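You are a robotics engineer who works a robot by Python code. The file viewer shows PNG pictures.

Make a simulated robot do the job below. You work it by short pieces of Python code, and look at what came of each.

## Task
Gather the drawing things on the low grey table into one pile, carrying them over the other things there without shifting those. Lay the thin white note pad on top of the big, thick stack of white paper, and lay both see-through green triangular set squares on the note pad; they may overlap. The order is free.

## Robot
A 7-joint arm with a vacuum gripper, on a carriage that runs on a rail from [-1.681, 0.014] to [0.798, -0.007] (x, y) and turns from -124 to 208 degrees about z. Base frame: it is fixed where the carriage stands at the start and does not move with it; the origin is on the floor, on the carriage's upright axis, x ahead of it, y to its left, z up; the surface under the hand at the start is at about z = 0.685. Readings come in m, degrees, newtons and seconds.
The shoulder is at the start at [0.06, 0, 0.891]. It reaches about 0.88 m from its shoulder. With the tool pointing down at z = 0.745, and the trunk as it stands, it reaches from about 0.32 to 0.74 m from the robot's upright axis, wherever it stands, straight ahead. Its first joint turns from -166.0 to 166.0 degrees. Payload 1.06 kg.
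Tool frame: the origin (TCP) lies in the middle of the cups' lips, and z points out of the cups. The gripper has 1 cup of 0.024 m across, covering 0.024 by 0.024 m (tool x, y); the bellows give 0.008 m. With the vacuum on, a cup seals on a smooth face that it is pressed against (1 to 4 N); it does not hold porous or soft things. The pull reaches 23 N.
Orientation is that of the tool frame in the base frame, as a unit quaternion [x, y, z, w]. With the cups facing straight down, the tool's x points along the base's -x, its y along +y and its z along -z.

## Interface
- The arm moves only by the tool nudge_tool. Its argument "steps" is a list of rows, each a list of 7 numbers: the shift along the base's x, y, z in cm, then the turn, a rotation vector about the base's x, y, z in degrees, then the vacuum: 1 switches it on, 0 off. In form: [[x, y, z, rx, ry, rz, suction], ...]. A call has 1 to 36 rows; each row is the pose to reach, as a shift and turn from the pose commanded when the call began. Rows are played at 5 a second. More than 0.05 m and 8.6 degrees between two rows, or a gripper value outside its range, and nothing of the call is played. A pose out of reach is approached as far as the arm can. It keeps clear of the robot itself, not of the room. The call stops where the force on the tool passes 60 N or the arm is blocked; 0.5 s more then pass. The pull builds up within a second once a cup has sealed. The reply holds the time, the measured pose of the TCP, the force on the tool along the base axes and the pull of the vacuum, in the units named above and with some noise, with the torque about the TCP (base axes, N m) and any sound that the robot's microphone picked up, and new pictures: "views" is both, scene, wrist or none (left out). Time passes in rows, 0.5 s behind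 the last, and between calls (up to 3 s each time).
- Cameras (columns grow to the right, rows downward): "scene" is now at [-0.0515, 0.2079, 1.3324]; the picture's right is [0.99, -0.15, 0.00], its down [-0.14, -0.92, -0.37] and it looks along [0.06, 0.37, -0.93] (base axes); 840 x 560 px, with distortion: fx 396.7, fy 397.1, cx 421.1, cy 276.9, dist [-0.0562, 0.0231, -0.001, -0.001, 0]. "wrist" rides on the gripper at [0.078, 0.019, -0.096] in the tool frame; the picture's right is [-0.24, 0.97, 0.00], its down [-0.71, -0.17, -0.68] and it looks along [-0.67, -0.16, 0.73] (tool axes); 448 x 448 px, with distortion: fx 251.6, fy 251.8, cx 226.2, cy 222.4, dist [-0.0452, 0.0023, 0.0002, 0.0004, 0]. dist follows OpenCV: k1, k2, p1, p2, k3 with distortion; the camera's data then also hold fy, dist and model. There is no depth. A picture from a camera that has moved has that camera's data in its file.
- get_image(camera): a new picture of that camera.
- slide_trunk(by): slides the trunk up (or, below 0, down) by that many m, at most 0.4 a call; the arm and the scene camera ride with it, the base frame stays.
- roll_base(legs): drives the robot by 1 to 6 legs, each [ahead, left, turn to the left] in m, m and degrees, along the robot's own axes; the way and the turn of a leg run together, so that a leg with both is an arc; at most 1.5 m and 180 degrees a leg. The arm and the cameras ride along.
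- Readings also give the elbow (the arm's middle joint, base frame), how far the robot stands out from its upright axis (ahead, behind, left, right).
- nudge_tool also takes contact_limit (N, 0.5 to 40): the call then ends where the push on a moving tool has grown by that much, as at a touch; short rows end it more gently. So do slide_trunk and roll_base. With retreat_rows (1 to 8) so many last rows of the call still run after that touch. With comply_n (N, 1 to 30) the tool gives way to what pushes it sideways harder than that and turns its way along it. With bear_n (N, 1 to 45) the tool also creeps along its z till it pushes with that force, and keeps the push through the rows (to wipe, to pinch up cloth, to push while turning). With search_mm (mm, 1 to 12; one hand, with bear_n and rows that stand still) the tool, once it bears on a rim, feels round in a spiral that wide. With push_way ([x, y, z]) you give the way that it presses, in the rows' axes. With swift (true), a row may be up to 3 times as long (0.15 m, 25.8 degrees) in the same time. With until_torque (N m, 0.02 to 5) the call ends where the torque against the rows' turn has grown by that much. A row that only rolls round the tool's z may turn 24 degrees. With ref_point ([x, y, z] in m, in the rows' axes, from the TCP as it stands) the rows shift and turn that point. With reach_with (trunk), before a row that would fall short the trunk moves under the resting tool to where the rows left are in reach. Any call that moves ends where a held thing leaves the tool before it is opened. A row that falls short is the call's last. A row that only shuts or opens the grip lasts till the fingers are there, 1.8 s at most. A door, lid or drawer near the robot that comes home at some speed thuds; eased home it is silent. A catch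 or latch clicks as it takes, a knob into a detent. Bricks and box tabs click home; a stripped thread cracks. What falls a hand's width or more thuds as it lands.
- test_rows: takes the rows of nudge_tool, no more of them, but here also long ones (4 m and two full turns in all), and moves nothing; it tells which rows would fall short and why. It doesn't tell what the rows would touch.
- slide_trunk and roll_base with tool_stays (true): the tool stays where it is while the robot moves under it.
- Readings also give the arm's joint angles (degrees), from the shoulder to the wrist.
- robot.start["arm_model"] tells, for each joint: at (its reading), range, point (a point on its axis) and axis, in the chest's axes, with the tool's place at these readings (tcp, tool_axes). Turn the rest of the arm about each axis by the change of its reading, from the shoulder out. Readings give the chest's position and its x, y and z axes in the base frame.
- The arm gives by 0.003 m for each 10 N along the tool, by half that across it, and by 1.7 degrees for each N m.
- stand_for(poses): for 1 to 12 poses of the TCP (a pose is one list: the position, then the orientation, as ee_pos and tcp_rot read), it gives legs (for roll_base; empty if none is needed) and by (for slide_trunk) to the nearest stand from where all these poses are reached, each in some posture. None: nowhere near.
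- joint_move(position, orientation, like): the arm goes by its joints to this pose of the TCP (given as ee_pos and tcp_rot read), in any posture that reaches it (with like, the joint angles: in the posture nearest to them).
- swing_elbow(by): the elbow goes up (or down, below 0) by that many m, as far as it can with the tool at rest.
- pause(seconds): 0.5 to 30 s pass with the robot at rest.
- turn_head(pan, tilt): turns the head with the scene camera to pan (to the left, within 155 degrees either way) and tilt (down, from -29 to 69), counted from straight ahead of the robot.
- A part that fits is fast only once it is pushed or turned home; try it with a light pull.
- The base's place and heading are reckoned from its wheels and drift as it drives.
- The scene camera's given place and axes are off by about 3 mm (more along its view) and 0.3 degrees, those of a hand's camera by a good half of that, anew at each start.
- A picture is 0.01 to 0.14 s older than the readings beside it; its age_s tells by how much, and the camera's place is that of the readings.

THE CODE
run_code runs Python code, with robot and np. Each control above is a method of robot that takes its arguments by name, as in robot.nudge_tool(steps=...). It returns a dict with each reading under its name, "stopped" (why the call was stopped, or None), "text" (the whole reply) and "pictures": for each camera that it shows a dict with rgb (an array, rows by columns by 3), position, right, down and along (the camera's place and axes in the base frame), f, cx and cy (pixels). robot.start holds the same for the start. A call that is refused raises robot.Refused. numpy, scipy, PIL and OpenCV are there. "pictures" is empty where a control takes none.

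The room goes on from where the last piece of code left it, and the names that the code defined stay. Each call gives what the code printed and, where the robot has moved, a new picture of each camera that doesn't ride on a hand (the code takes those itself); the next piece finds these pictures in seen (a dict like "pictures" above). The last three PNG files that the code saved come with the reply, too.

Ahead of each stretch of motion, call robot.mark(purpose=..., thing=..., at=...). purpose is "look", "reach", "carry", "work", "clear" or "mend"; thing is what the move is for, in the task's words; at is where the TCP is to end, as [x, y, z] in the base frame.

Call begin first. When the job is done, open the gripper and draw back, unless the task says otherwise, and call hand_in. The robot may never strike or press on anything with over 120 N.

Request:
begin()

```text
The code runs in /workdir/runs/start0.
time_s: 0.0
ee_pos: [-0.0334, 0.4577, 0.9856]
tcp_rot: [-0.001, 1.0, 0.0, 0.001]
contact_force: [0.5, -0.7, 1.2]
wrist_torque: [0.01, -0.01, 0.02]
pull: 0.0
joint angles: [-69.4, 17.8, 41.1, 84.9, -11.7, 81.7, 110.7]
elbow: [0.0819, 0.1254, 1.1958]
trunk travel left (down, up): [-0.298, 0.292]
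robot x, y, heading: [-0.0021, -0.0018, 0.2]
stands out: [1.009, 1.893, 0.506, 0.219]
chest position: [-0.0003, 0.0003, 0.8901]
chest axes: [[1.0, 0.0, 0.0], [0.0, 1.0, 0.0], [0.0, 0.0, 1.0]]
head pan, tilt: [81.3, 68.1]
at 0 s; pictures: scene
```

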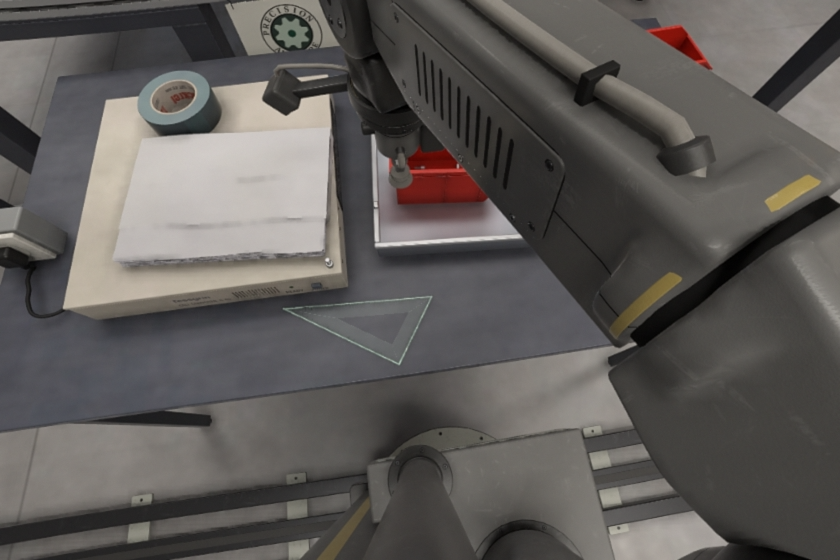

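```python
from PIL import Image
import cv2
print({k:v for k,v in robot.start.items() if k not in('pictures',)})
p=robot.start['pictures']['scene']
print({k:v for k,v in p.items() if k!='rgb'})
w=robot.get_image(camera='wrist')
print(w['text'])
W0=w['pictures']['wrist']
print({k:v for k,v in W0.items() if k!='rgb'})
S0=p
Image.fromarray(W0['rgb']).resize((896,896),Image.LANCZOS).save('w0.png')
Image.fromarray(S0['rgb']).resize((1680,1120),Image.LANCZOS).save('s0.png')
```

```text
{'stopped': None, 'text': 'time_s: 0.0\nee_pos: [-0.0334, 0.4577, 0.9856]\ntcp_rot: [-0.001, 1.0, 0.0, 0.001]\ncontact_force: [0.5, -0.7, 1.2]\nwrist_torque: [0.01, -0.01, 0.02]\npull: 0.0\njoint angles: [-69.4, 17.8, 41.1, 84.9, -11.7, 81.7, 110.7]\nelbow: [0.0819, 0.1254, 1.1958]\ntrunk travel left (down, up): [-0.298, 0.292]\nrobot x, y, heading: [-0.0021, -0.0018, 0.2]\nstands out: [1.009, 1.893, 0.506, 0.219]\nchest position: [-0.0003, 0.0003, 0.8901]\nchest axes: [[1.0, 0.0, 0.0], [0.0, 1.0, 0.0], [0.0, 0.0, 1.0]]\nhead pan, tilt: [81.3, 68.1]', 'time_s': 0.0, 'ee_pos': [-0.0334, 0.4577, 0.9856], 'tcp_rot': [-0.001, 1.0, 0.0, 0.001], 'contact_force': [0.5, -0.7, 1.2], 'wrist_torque': [0.01, -0.01, 0.02], 'pull': 0.0, 'joint angles': [-69.4, 17.8, 41.1, 84.9, -11.7, 81.7, 110.7], 'elbow': [0.0819, 0.1254, 1.1958], 'trunk travel left (down, up)': [-0.298, 0.292], 'robot x, y, heading': [-0.0021, -0.0018, 0.2], 'stands out': [1.009, 1.893, 0.506, 0.219], 'chest position': [-0.0003, 0.0003, 0.8901], 'chest axes': [[1.0, 0.0, 0.0], [0.0, 1.0, 0.0], [0.0, 0.0, 1.0]], 'head pan, tilt': [81.3, 68.1], 'arm_model': {'at': [-69.36, 17.77, 41.07, 84.85, -11.68, 81.72, 110.74], 'range': [[-164.0, 164.0], [-84.0, 118.0], [-147.0, 147.0], [2.0, 147.0], [-164.0, 164.0], [-115.0, 115.0], [-172.0, 172.0]],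 'point': [[0.06, 0.0, -0.1637], [0.06, 0.0, 0.0], [0.0707, 0.0284, 0.0947], [0.0823, 0.128, 0.307], [0.0484, 0.2385, 0.3269], [-0.0344, 0.4573, 0.2929], [-0.0344, 0.4573, 0.2229]], 'axis': [[0.0, 0.0, -1.0], [-0.9358, 0.3525, 0.0], [0.1076, 0.2855, 0.9523], [-0.9261, -0.3196, 0.2005], [-0.3505, 0.9255, -0.1437], [-0.9352, -0.3542, 0.0001], [-0.0002, 0.0002, -1.0]], 'slides': [False, False, False, False, False, False, False], 'tcp': [-0.0345, 0.4573, 0.0949], 'tool_axes': [[-1.0, -0.0001, 0.0002], [-0.0001, 1.0, 0.0002], [-0.0002, 0.0002, -1.0]]}}
{'position': array([-0.0515,  0.2079,  1.3324]), 'right': array([ 0.9886, -0.1507,  0.    ]), 'down': array([-0.1398, -0.9175, -0.3725]), 'along': array([ 0.0561,  0.3682, -0.9281]), 'f': 396.7, 'cx': 421.1, 'cy': 276.9, 'fy': 397.1, 'dist': array([-0.0562,  0.0231, -0.001 , -0.001 ,  0.    ]), 'model': 'radial', 'age_s': 0.017}
taken
{'position': array([-0.1124,  0.4779,  1.0802]), 'right': array([2.348e-01, 9.721e-01, 2.000e-04]), 'down': array([ 0.7083, -0.1713,  0.6849]), 'along': array([ 0.6657, -0.1607, -0.7286]), 'f': 251.6, 'cx': 226.2, 'cy': 222.4, 'fy': 251.8, 'dist': array([-0.0452,  0.0023,  0.0002,  0.0004,  0.    ]), 'model': 'radial', 'age_s': 0.034}
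at 0 s; pictures: w0.png, s0.png
```

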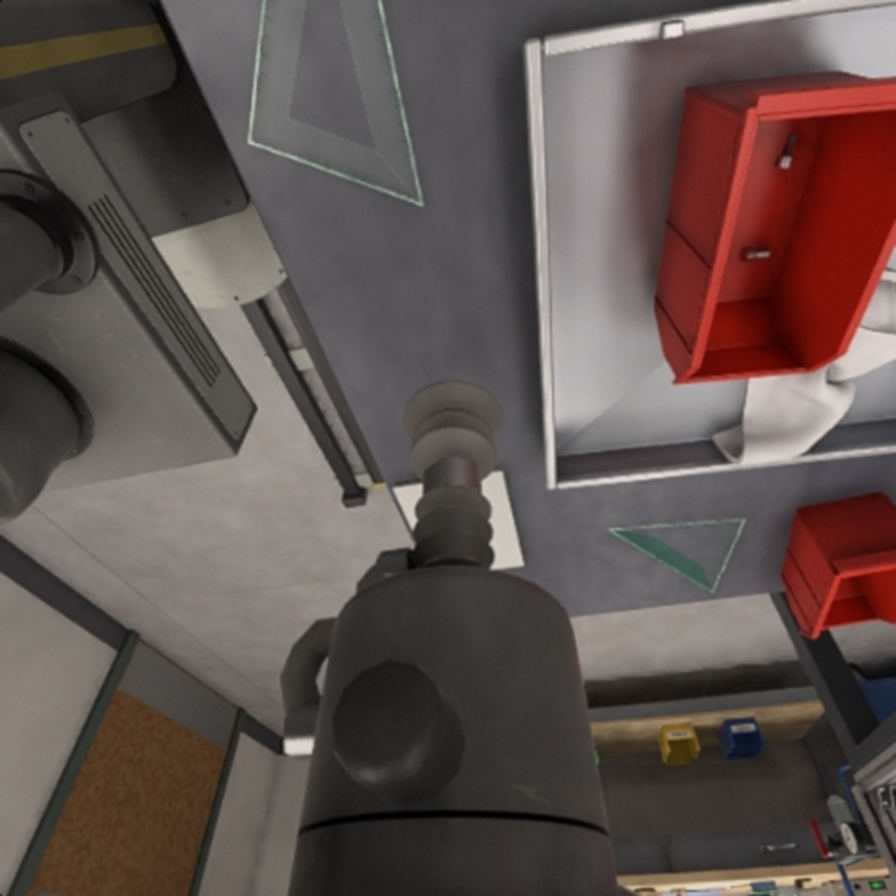

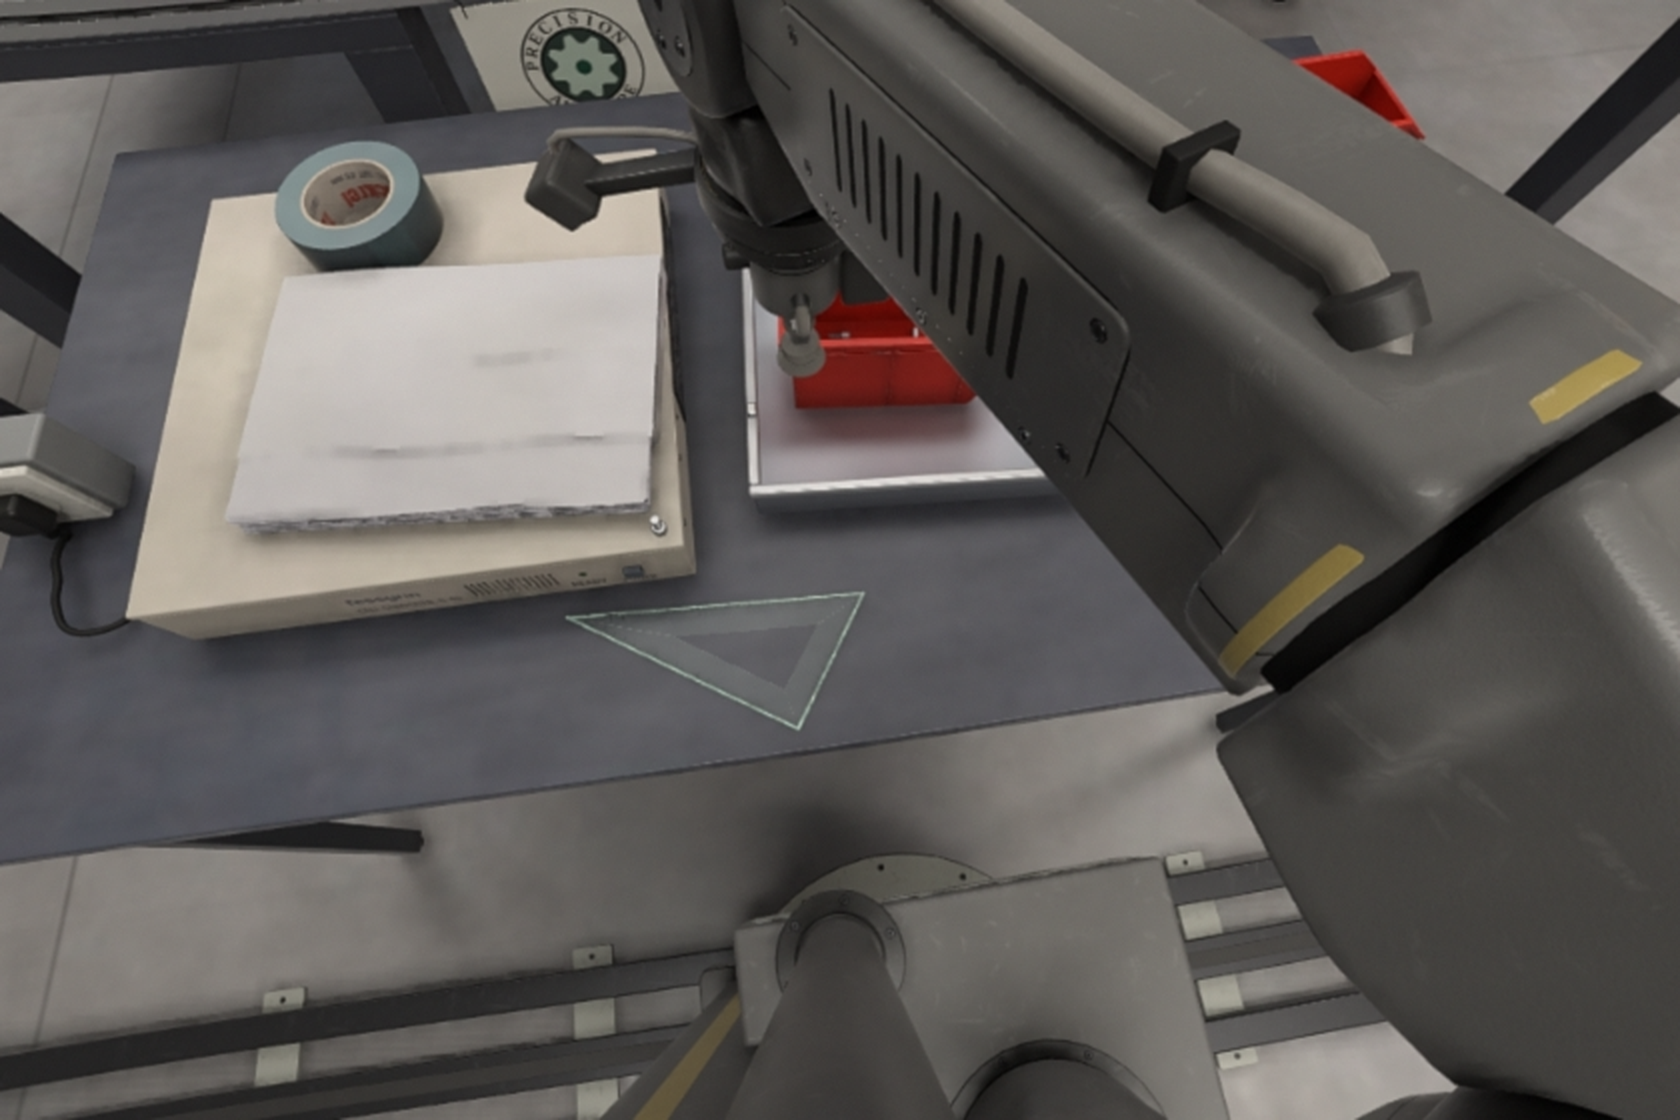

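```python
def Kof(c): return np.array([[c['f'],0,c['cx']],[0,c.get('fy',c['f']),c['cy']],[0,0,1.]])
def Rof(c): return np.array([c['right'],c['down'],c['along']],float).T
def ray(c,uv):
    n=cv2.undistortPointsIter(np.array([[uv]],float),Kof(c),np.array(c['dist'],float),None,None,(3,50,1e-9))[0,0]
    d=Rof(c)@np.array([n[0],n[1],1]); return np.array(c['position'],float),d/np.linalg.norm(d)
def onz(c,uv,z):
    o,d=ray(c,uv); return o+d*(z-o[2])/d[2]
def proj(c,P):
    P=np.atleast_2d(np.array(P,float)); q=(P-np.array(c['position']))@Rof(c)
    return cv2.projectPoints(q,np.zeros(3),np.zeros(3),Kof(c),np.array(c['dist'],float))[0][:,0]
def tri(*obs):
    A=np.zeros((3,3));b=np.zeros(3);rs=[ray(c,uv) for c,uv in obs]
    for o,d in rs:
        M=np.eye(3)-np.outer(d,d);A+=M;b+=M@o
    P=np.linalg.solve(A,b)
    return P,[np.linalg.norm(np.cross(P-o,d)) for o,d in rs]
def crop(c,box,k,name,gain=None):
    a=c['rgb'][box[1]:box[3],box[0]:box[2]]
    if gain:
        lo,hi=np.percentile(a,[0.5,99.5]); a=np.clip((a.astype(float)-lo)/(hi-lo)*255,0,255).astype(np.uint8)
    Image.fromarray(a).resize((a.shape[1]*k,a.shape[0]*k),Image.BICUBIC).save(name)
np.set_printoptions(precision=4,suppress=True)
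h=lambda u,v:((u+.5)/2-.5,(v+.5)/2-.5)
print(tri((S0,h(864,593)),(W0,h(422,205))))
print(tri((S0,h(798,729)),(W0,h(250,143))))
print('tray corner',tri((S0,h(752,490)),(W0,h(533,42))))
print('bin corner',tri((S0,h(796,406)),(W0,h(686,88))))
for n,uv in dict(a=(566,618),b=(864,593),c=(798,729),ia=(678,636),ib=(816,625),ic=(785,688)).items(): print(n,onz(S0,h(*uv),.685))
for n,uv in dict(p1=(393,487),p2=(503,471),p3=(524,566),t1=(610,530),t2=(745,519),t3=(712,591)).items(): print(n,onz(W0,h(*uv),.685))
crop(S0,(270,280,450,380),8,'a.png',1)
crop(W0,(180,220,400,320),6,'b.png',1)
crop(W0,(110,0,230,120),8,'c.png',1)
```

```text
(array([0.0012, 0.4261, 0.6876]), [np.float64(0.001145917676960515), np.float64(0.0011459176769605234)])
(array([-0.069 ,  0.3201,  0.6847]), [np.float64(0.0022004623617962733), np.float64(0.0022004623617962724)])
tray corner (array([-0.0813,  0.5153,  0.7326]), [np.float64(0.0007699349129811869), np.float64(0.0007699349129811886)])
bin corner (array([-0.0338,  0.609 ,  0.7049]), [np.float64(0.00015005368180694948), np.float64(0.00015005368180686317)])
a [-0.2556  0.4423  0.685 ]
b [0.0004 0.4264 0.685 ]
c [-0.0711  0.3195  0.685 ]
ia [-0.1614  0.4121  0.685 ]
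ib [-0.0445  0.4042  0.685 ]
ic [-0.0773  0.3545  0.685 ]
p1 [0.2973 0.3069 0.685 ]
p2 [0.3008 0.4365 0.685 ]
p3 [0.4968 0.433  0.685 ]
t1 [0.4417 0.5523 0.685 ]
t2 [0.4611 0.722  0.685 ]
t3 [0.6345 0.7007 0.685 ]
at 0 s; pictures: a.png, b.png, c.png
```

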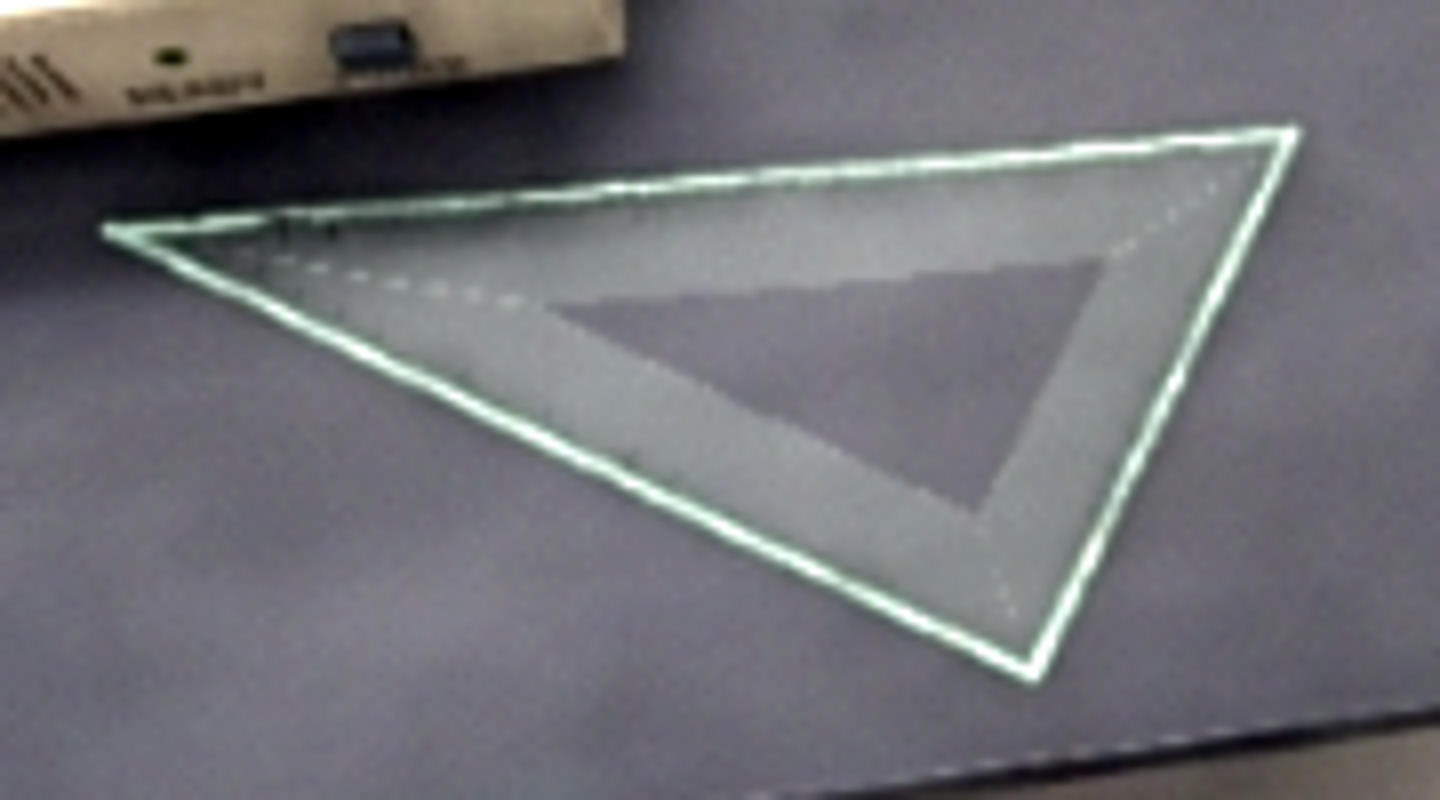

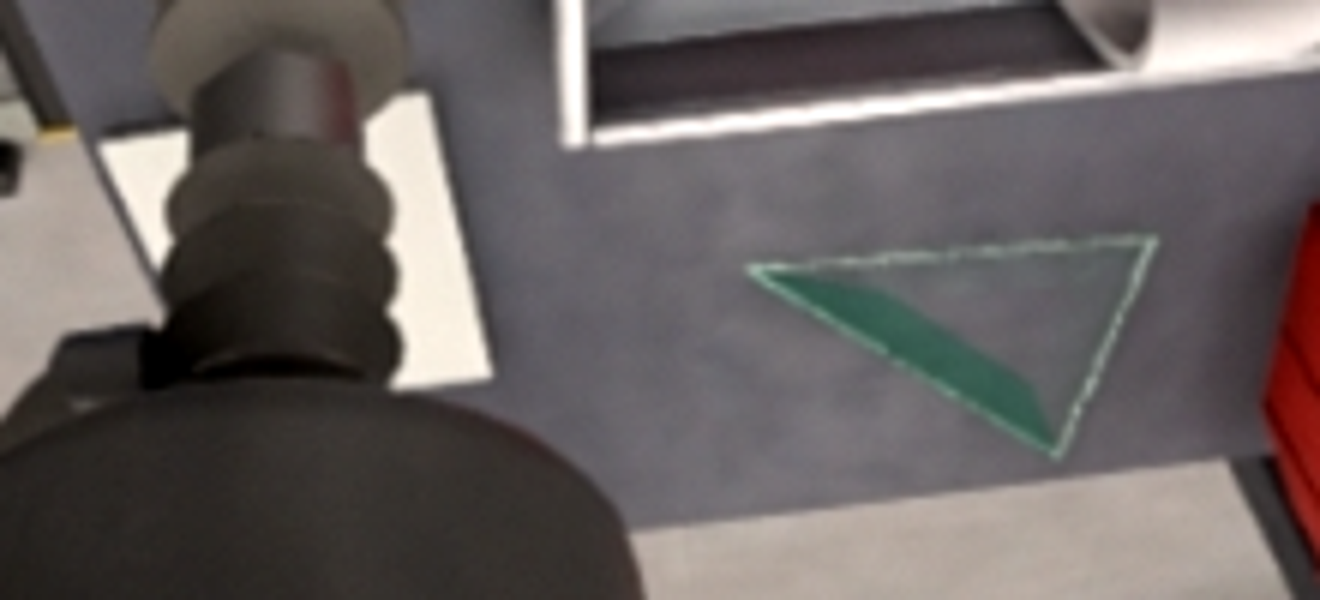

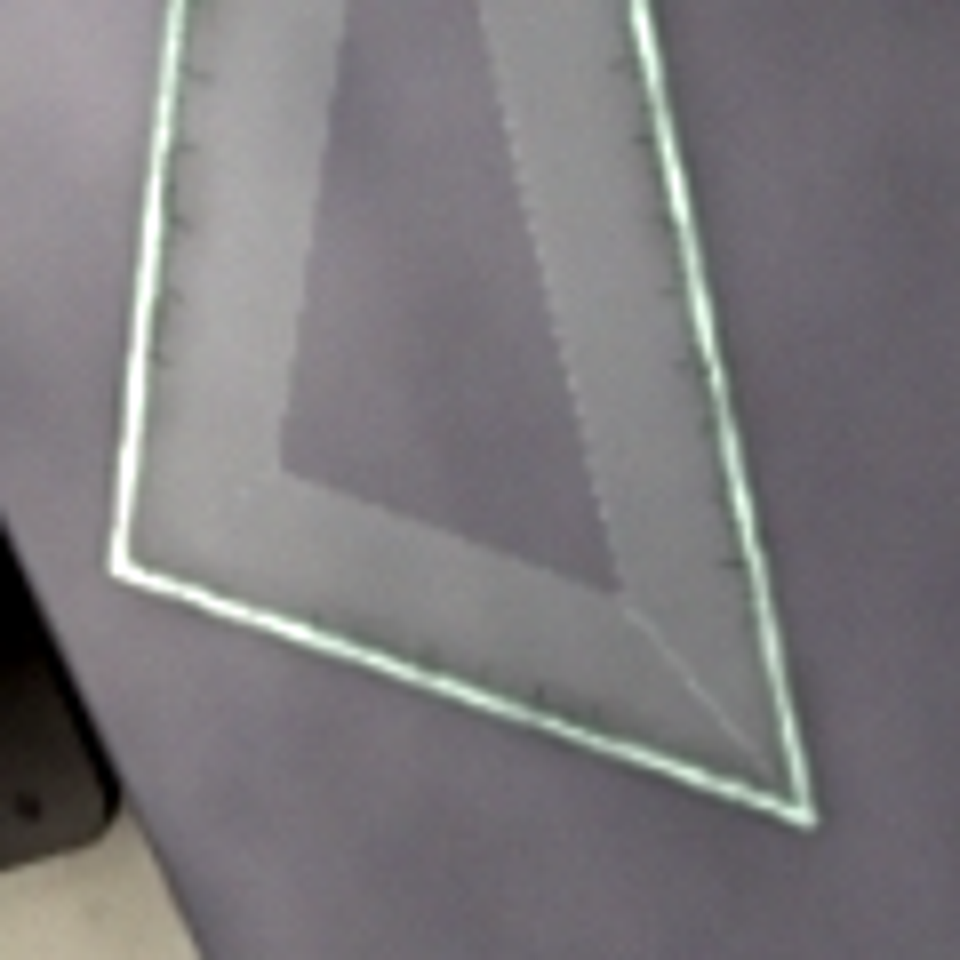

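```python
b=onz(S0,h(195,638),.685);print('box bottom',b)
for z in np.arange(.72,.82,.01): print(round(z,3),onz(S0,h(130,615),z),onz(S0,h(688,545),z))
print(onz(S0,h(696,573),.685))
for z in (.78,.79,.8,.81,.82,.83):
    Q=np.array([onz(S0,h(*uv),z) for uv in [(226,518),(648,500),(661,256),(285,277)]])
    print(z,Q.mean(0),np.linalg.norm(Q-np.roll(Q,1,0),axis=1))
q=[0,1,0,0]
for P in [[.40,.37,.69],[.47,.60,.687],[-.33,.6,.8],[-.18,.415,.687]]:
    r=robot.stand_for(poses=[P+q,[P[0],P[1],.93]+q]);print(P,r['text'])
```

```text
box bottom [-0.578   0.4715  0.685 ]
0.72 [-0.6073  0.4857  0.72  ] [-0.1412  0.4786  0.72  ]
0.73 [-0.5982  0.4812  0.73  ] [-0.1397  0.4742  0.73  ]
0.74 [-0.5892  0.4766  0.74  ] [-0.1383  0.4698  0.74  ]
0.75 [-0.5801  0.4721  0.75  ] [-0.1368  0.4654  0.75  ]
0.76 [-0.571   0.4676  0.76  ] [-0.1353  0.4609  0.76  ]
0.77 [-0.5619  0.463   0.77  ] [-0.1339  0.4565  0.77  ]
0.78 [-0.5529  0.4585  0.78  ] [-0.1324  0.4521  0.78  ]
0.79 [-0.5438  0.454   0.79  ] [-0.131   0.4477  0.79  ]
0.8 [-0.5347  0.4494  0.8   ] [-0.1295  0.4433  0.8   ]
0.81 [-0.5256  0.4449  0.81  ] [-0.128   0.4388  0.81  ]
[-0.1415  0.4666  0.685 ]
0.78 [-0.3147  0.6314  0.78  ] [0.2379 0.3327 0.2416 0.3387]
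0.79 [-0.3099  0.6238  0.79  ] [0.2336 0.3267 0.2372 0.3326]
0.8 [-0.3051  0.6161  0.8   ] [0.2293 0.3206 0.2328 0.3264]
0.81 [-0.3004  0.6084  0.81  ] [0.225  0.3146 0.2285 0.3203]
0.82 [-0.2956  0.6008  0.82  ] [0.2207 0.3086 0.2241 0.3142]
0.83 [-0.2908  0.5931  0.83  ] [0.2164 0.3026 0.2197 0.308 ]
[0.4, 0.37, 0.69] legs: []
by: 0.1
[0.47, 0.6, 0.687] legs: [[0.3833, -0.0033, 0.0], [0.0, 0.0, 60.0]]
by: 0.1
[-0.33, 0.6, 0.8] legs: [[-0.3102, 0.0026, 0.0], [0.0, 0.0, 60.0]]
by: 0.1
[-0.18, 0.415, 0.687] legs: []
by: 0.0
at 0 s; pictures: scene
```

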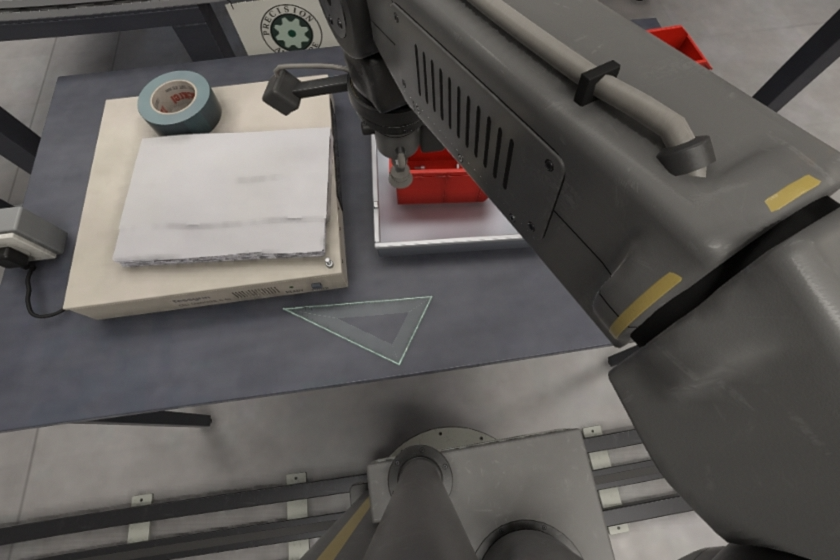

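```python
robot.mark(purpose='reach',thing='thin white note pad',at=[0.40,0.37,0.69])
r=robot.roll_base(legs=[[0.38,-0.0032,0]])
print(r['text'])
S1=r['pictures']['scene']; W1=robot.get_image(camera='wrist')['pictures']['wrist']
def big(c,name,k=2): Image.fromarray(c['rgb']).resize((c['rgb'].shape[1]*k,c['rgb'].shape[0]*k),Image.LANCZOS).save(name)
big(S1,'s.png');big(W1,'w.png')
print(S1['position'],W1['position'])
```

```text
time_s: 2.6
ee_pos: [0.3479, 0.4554, 0.9855]
tcp_rot: [0.0, 1.0, 0.0, 0.001]
contact_force: [0.2, 0.1, -0.4]
wrist_torque: [-0.05, -0.03, 0.0]
pull: 0.0
joint angles: [-69.4, 17.8, 41.1, 84.9, -11.7, 81.7, 110.7]
elbow: [0.4621, 0.1248, 1.2]
trunk travel left (down, up): [-0.298, 0.292]
robot x, y, heading: [0.3799, -0.0017, -0.3]
stands out: [0.627, 2.274, 0.506, 0.218]
chest position: [0.3819, -0.0026, 0.8909]
chest axes: [[1.0, -0.0016, 0.0], [0.0016, 1.0, -0.0001], [0.0, 0.0001, 1.0]]
head pan, tilt: [81.3, 68.1]
[0.3308 0.2051 1.3324] [0.2698 0.475  1.0808]
at 3 s; pictures: scene, s.png, w.png
```

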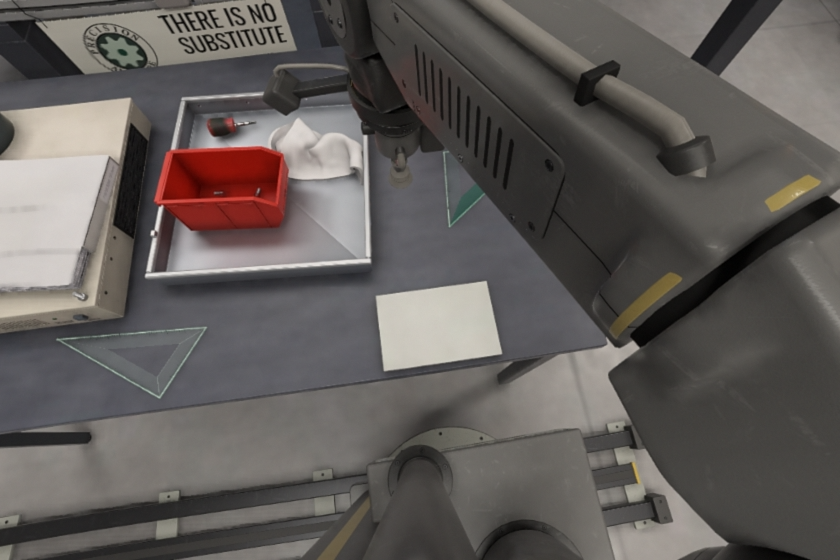

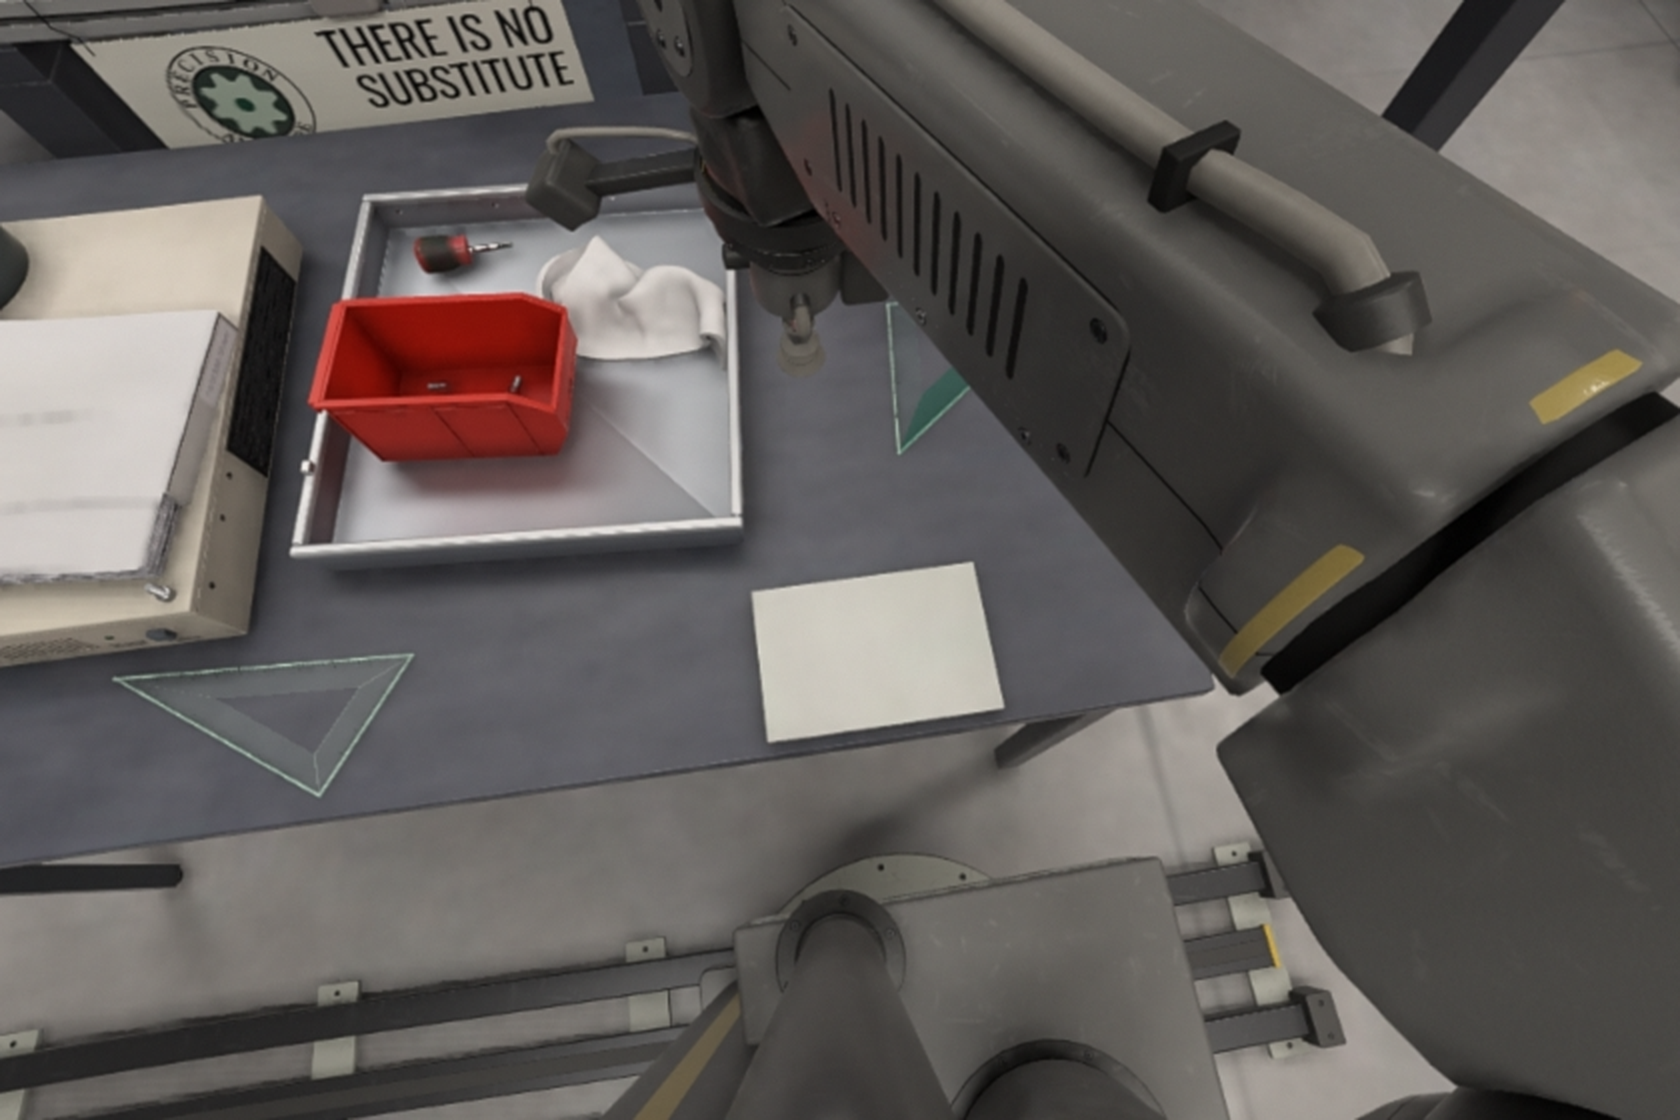

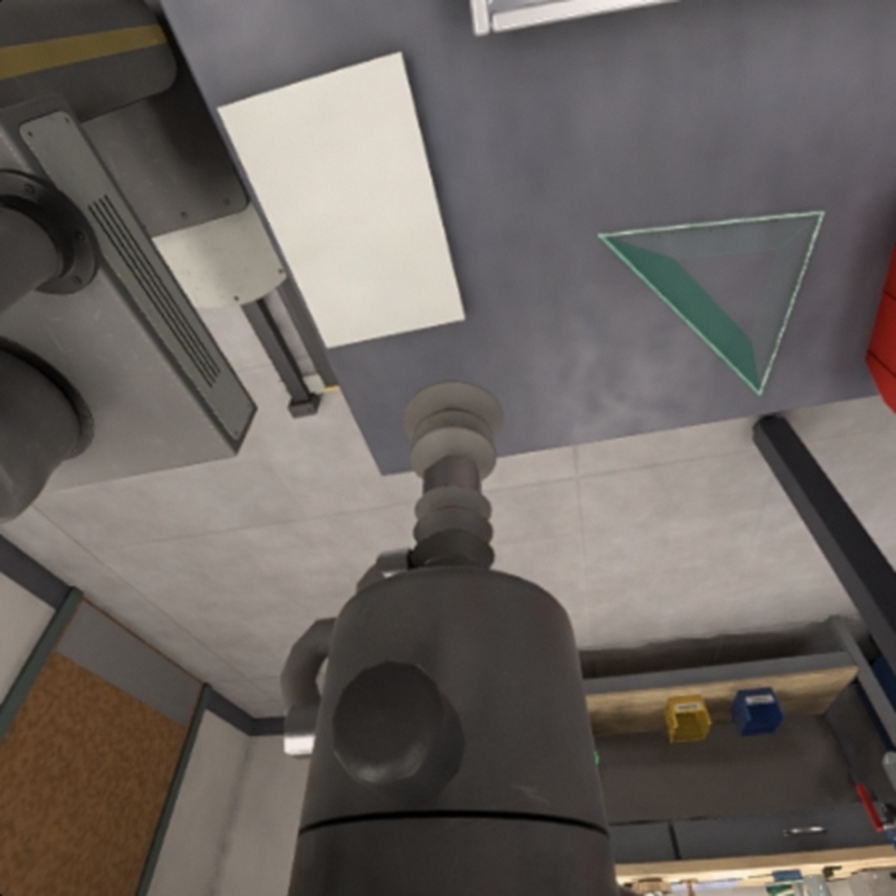

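```python
ps=[(752,592),(973,562),(1004,708),(768,742)]; pw=[(402,52),(465,319),(329,347),(219,108)]
PAD=[]
for a,b in zip(ps,pw):
    P,e=tri((S1,h(*a)),(W1,h(*b)));print(P,np.array(e),onz(S1,h(*a),.69),onz(W1,h(*b),.69));PAD.append(P)
print('w0/w1',tri((W0,h(503,471)),(W1,h(402,52)),(S1,h(752,592))),tri((W0,h(524,566)),(W1,h(465,319)),(S1,h(973,562))))
for n,a,b in [('sqa',(566,618),(113,679)),('sqb',(864,593),(413,655)),('sqc',(798,729),(319,796)),('stack far right',(661,256),(218,311)),('stack near right',(648,500),(143,568)),('box far right',(655,150),(261,197)),('box bottom',(696,573),(247,633))]:
    print(n,tri((S0,h(*a)),(S1,h(*b))))
print('bin top',tri((W0,h(757,97)),(S1,h(310,403))))
print('sq2',tri((W1,h(599,236)),(S1,h(900,454))),tri((W1,h(599,236)),(W0,h(610,530))))
for uv in [(599,236),(824,212),(760,394)]: print(onz(W1,h(*uv),.687))
crop(W1,(290,95,425,205),8,'a.png',1)
crop(S1,(365,270,515,380),8,'b.png')
```

```text
[0.2895 0.4368 0.6924] [0.0015 0.0015] [0.288  0.4373 0.69  ] [0.2911 0.4369 0.69  ]
[0.4804 0.4341 0.6942] [0.0004 0.0004] [0.4811 0.4354 0.69  ] [0.4831 0.4339 0.69  ]
[0.4806 0.3075 0.6891] [0.0012 0.0012] [0.4793 0.3068 0.69  ] [0.4813 0.3083 0.69  ]
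[0.288  0.3094 0.6906] [0.0016 0.0016] [0.2864 0.3092 0.69  ] [0.2896 0.3095 0.69  ]
w0/w1 (array([0.2897, 0.4369, 0.6949]), [np.float64(0.0008910477430504848), np.float64(0.0011937435995010926), np.float64(0.0019566071880477757)]) (array([0.4801, 0.4341, 0.6955]), [np.float64(0.0003472483339099004), np.float64(0.0004071854005007207), np.float64(0.0006354379091285692)])
sqa (array([-0.253 ,  0.4395,  0.6931]), [np.float64(0.00015678475680978583), np.float64(0.00015678475680982434)])
sqb (array([-0.0002,  0.4239,  0.692 ]), [np.float64(0.00015921337703560964), np.float64(0.0001592133770355176)])
sqc (array([-0.0709,  0.3183,  0.6917]), [np.float64(5.913843715082217e-05), np.float64(5.9138437150669344e-05)])
stack far right (array([-0.1333,  0.7229,  0.7928]), [np.float64(0.00032691898419834884), np.float64(0.00032691898419815905)])
stack near right (array([-0.1582,  0.4891,  0.7898]), [np.float64(0.0002007872167471402), np.float64(0.0002007872167470989)])
box far right (array([-0.1352,  0.8836,  0.7661]), [np.float64(8.679012970437174e-05), np.float64(8.67901297042794e-05)])
box bottom (array([-0.1396,  0.4614,  0.6989]), [np.float64(0.0002744221235007771), np.float64(0.0002744221235006008)])
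bin top (array([-0.0414,  0.6124,  0.7952]), [np.float64(0.0006727317675330761), np.float64(0.0006727317675331846)])
sq2 (array([0.4375, 0.5505, 0.6892]), [np.float64(0.00010690365384617423), np.float64(0.00010690365384609753)]) (array([0.4385, 0.5514, 0.6872]), [np.float64(0.0004999545528916725), np.float64(0.0004999545528916197)])
[0.4385 0.551  0.687 ]
[0.4576 0.7219 0.687 ]
[0.6326 0.7011 0.687 ]
at 3 s; pictures: a.png, b.png
```

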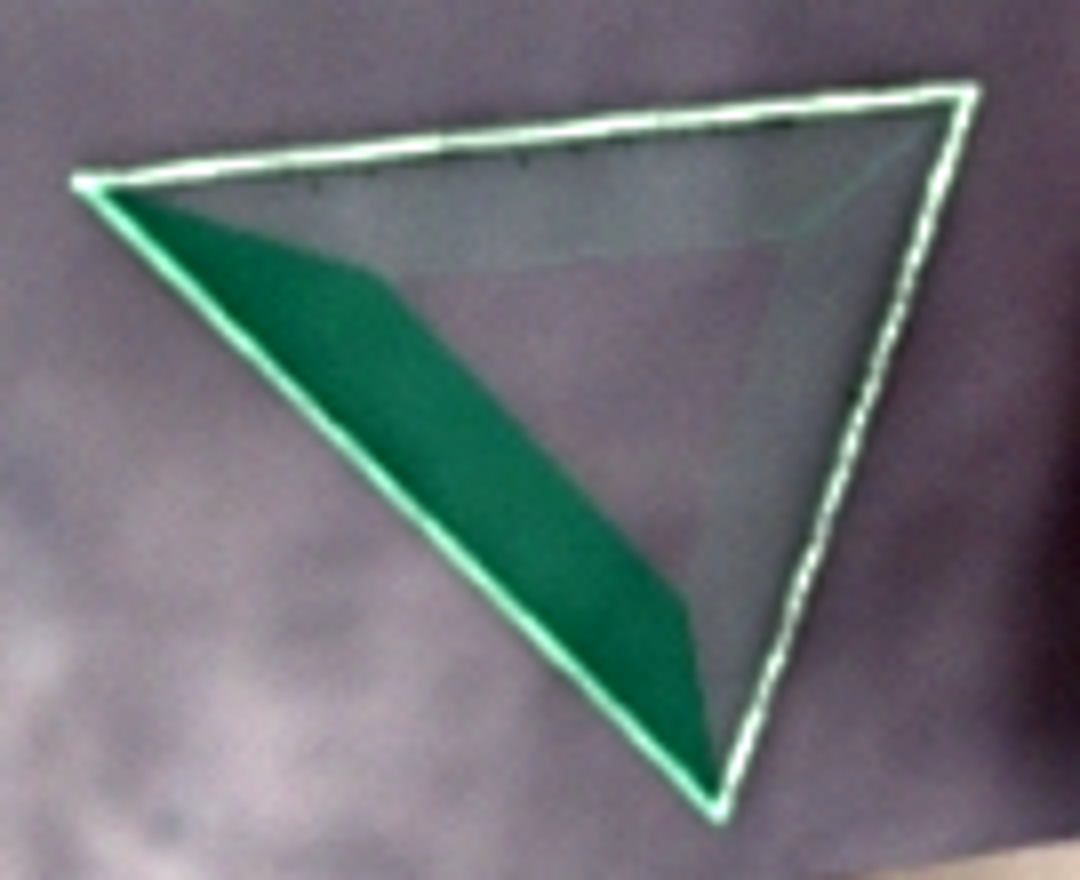

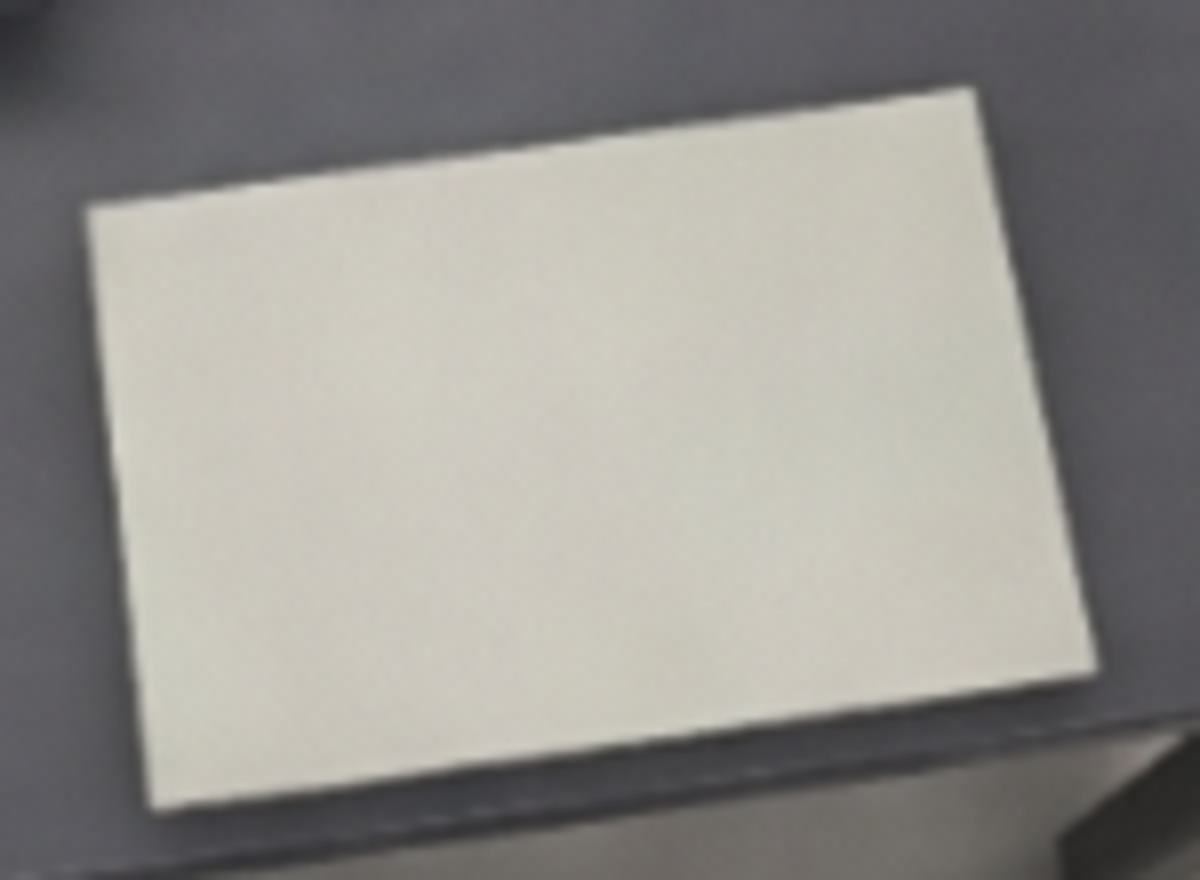

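```python
from scipy.spatial.transform import Rotation as Ro
from scipy.special import comb
last=r
def yaw_of(r):
    R=Ro.from_quat(r['tcp_rot']).as_matrix(); return np.degrees(np.arctan2(-R[1,0],-R[0,0]))
def rows_for(ctrl,dyaw=0,vac=0,step=0.035,start=None,minn=3):
    """smooth Bezier path from the present TCP through control points (last one is the goal)"""
    p0=np.array(last['ee_pos'] if start is None else start); C=np.array([p0]+[np.array(c,float) for c in ctrl]); n=len(C)-1
    t=np.linspace(0,1,400); B=sum(comb(n,i)*(t**i*(1-t)**(n-i))[:,None]*C[i] for i in range(n+1))
    s=np.r_[0,np.cumsum(np.linalg.norm(np.diff(B,axis=0),axis=1))]; L=s[-1]
    N=int(max(minn,np.ceil(1.5*L/step),np.ceil(1.5*abs(dyaw)/8.0))); N=min(N,36)
    u=np.arange(1,N+1)/N; e=3*u**2-2*u**3
    P=np.array([np.interp(e*L,s,B[:,k]) for k in range(3)]).T
    return [[*map(float,(p-p0)*100),0.,0.,float(dyaw*ee),vac] for p,ee in zip(P,e)]
def show(r): print({k:r.get(k) for k in('time_s','ee_pos','tcp_rot','contact_force','wrist_torque','pull','stopped','joint angles')}, [l for l in r['text'].split('\n') if 'sound' in l or 'short' in l])
def play(rows,**kw):
    global last
    last=robot.nudge_tool(steps=rows,**kw); show(last); return last
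def touch(d,vac,lim=2.5,step=.003):
    n=int(np.ceil(d/step)); return play([[0,0,-100*d*(i+1)/n,0,0,0,vac] for i in range(n)],contact_limit=lim)
rows=rows_for([[.3846,.372,.84],[.3846,.372,.708]],step=.04)
t=robot.test_rows(steps=rows+[[*rows[-1][:2],rows[-1][2]-2.5,0,0,0,0]]);print(t['text'])
```

```text
every row is in reach
at 3 s; pictures: scene
```

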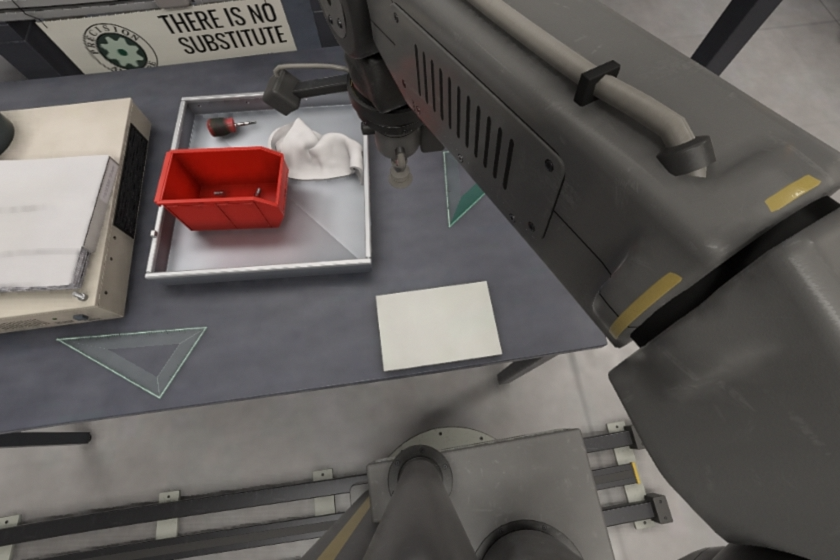

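```python
robot.mark(purpose='reach',thing='thin white note pad',at=[0.3846,0.372,0.69])
r=play(rows,views='both'); S2=r['pictures']['scene'];W2=r['pictures']['wrist']
r=touch(.027,1,lim=3)
print(r['text'])
W3=robot.get_image(camera='wrist')['pictures']['wrist']
big(W2,'w2.png');big(W3,'w3.png')
```

```text
{'time_s': 5.5, 'ee_pos': [0.3855, 0.372, 0.7073], 'tcp_rot': [0.0, 1.0, 0.0, 0.001], 'contact_force': [0.3, -0.2, -0.4], 'wrist_torque': [0.01, -0.02, -0.01], 'pull': 0.1, 'stopped': None, 'joint angles': [-71.3, 26.2, 30.7, 125.1, -23.6, 34.3, 119.2]} []
{'time_s': 7.2, 'ee_pos': [0.3853, 0.3711, 0.6943], 'tcp_rot': [0.0, 1.0, 0.0, 0.001], 'contact_force': [0.2, -0.3, -0.9], 'wrist_torque': [-0.02, -0.01, 0.0], 'pull': 22.6, 'stopped': "stopped in row 6: the force on the tool changed by as much as was asked; the commanded pose now lies on the row's line, as far along as the tool got", 'joint angles': [-72.8, 27.9, 29.1, 125.2, -25.2, 32.4, 120.6]} []
time_s: 7.2
ee_pos: [0.3853, 0.3711, 0.6943]
tcp_rot: [0.0, 1.0, 0.0, 0.001]
contact_force: [0.2, -0.3, -0.9]
wrist_torque: [-0.02, -0.01, 0.0]
pull: 22.6
joint angles: [-72.8, 27.9, 29.1, 125.2, -25.2, 32.4, 120.6]
elbow: [0.4798, 0.1751, 1.1687]
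joints allow a turn about the tool's z of: [70.0, -330.0]
trunk travel left (down, up): [-0.298, 0.292]
robot x, y, heading: [0.3804, -0.0017, -0.3]
stands out: [0.627, 2.275, 0.432, 0.219]
chest position: [0.3824, -0.0026, 0.8909]
chest axes: [[1.0, -0.0016, 0.0], [0.0016, 1.0, 0.0], [0.0, 0.0, 1.0]]
head pan, tilt: [81.3, 68.1]
stopped in row 6: the force on the tool changed by as much as was asked; the commanded pose now lies on the row's line, as far along as the tool got
at 7 s; pictures: scene, w2.png, w3.png
```

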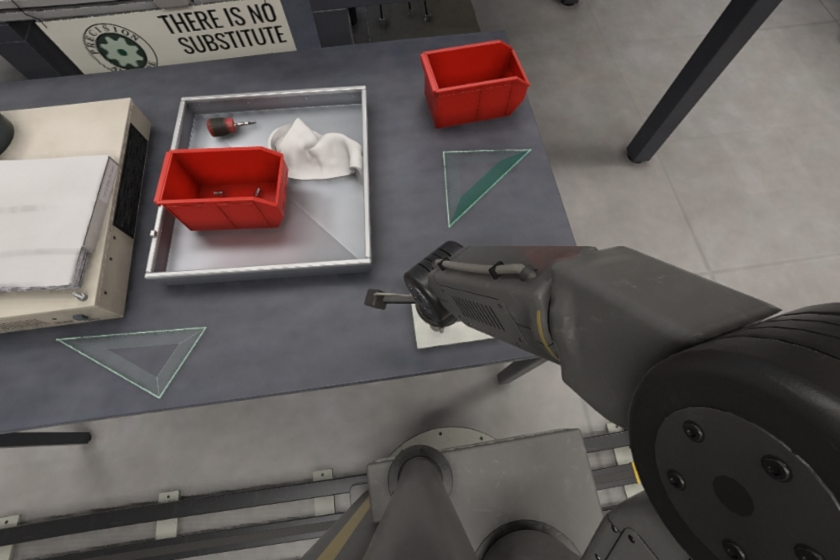

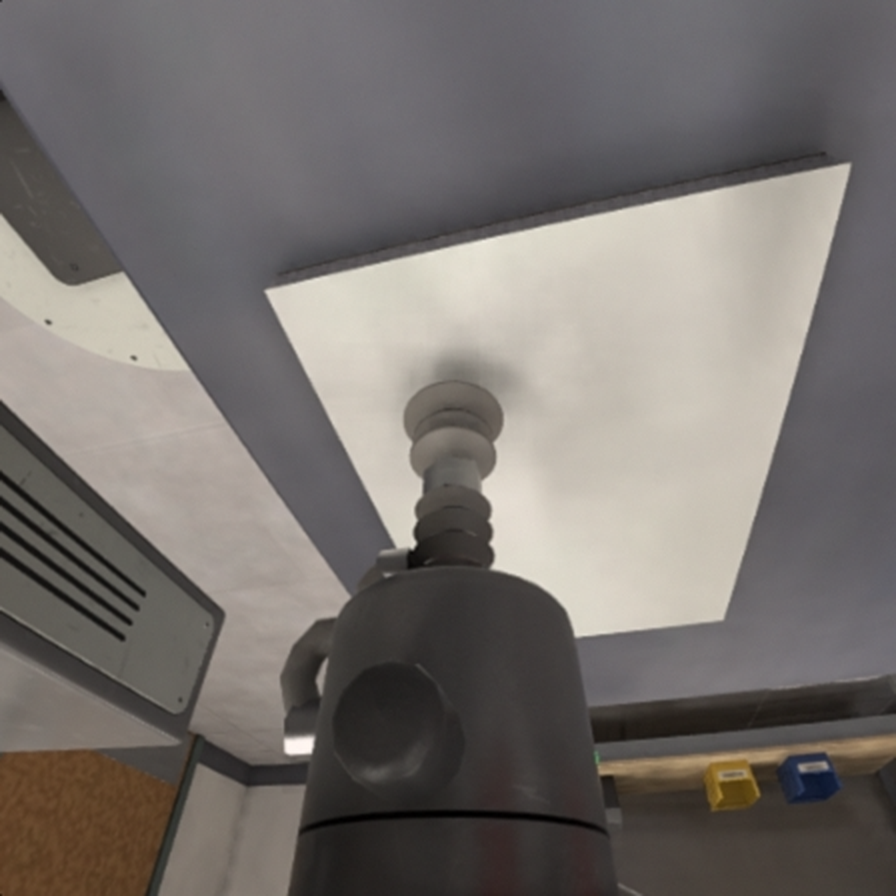

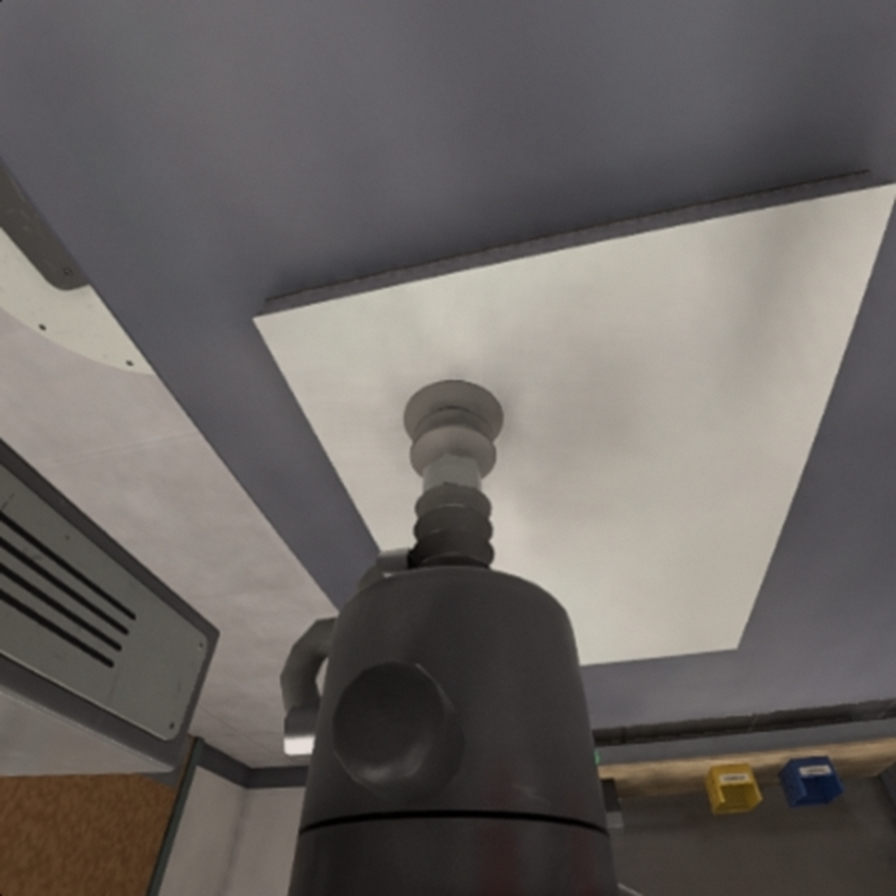

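```python
S3=seen['scene']
for uv in [(265,290),(851,162),(724,619)]: print('W2',onz(W2,h(*uv),.694))
for uv in [(254,318),(897,183),(738,648)]: print('W3',onz(W3,h(*uv),.694))
print('bottom',[onz(W3,h(267,299),z) for z in (.685,.687,.689)])
print(onz(S3,(417.5,348.5),.694))
crop(S2,(340,220,560,400),5,'a.png');big(S3,'s.png')
```

```text
W2 [0.3486 0.3365 0.694 ]
W2 [0.3505 0.4628 0.694 ]
W2 [0.5399 0.4603 0.694 ]
W3 [0.3488 0.3371 0.694 ]
W3 [0.3507 0.4638 0.694 ]
W3 [0.5434 0.4622 0.694 ]
bottom [array([0.3491, 0.3374, 0.685 ]), array([0.3483, 0.3384, 0.687 ]), array([0.3475, 0.3394, 0.689 ])]
[0.3455 0.3357 0.694 ]
at 7 s; pictures: a.png, s.png
```

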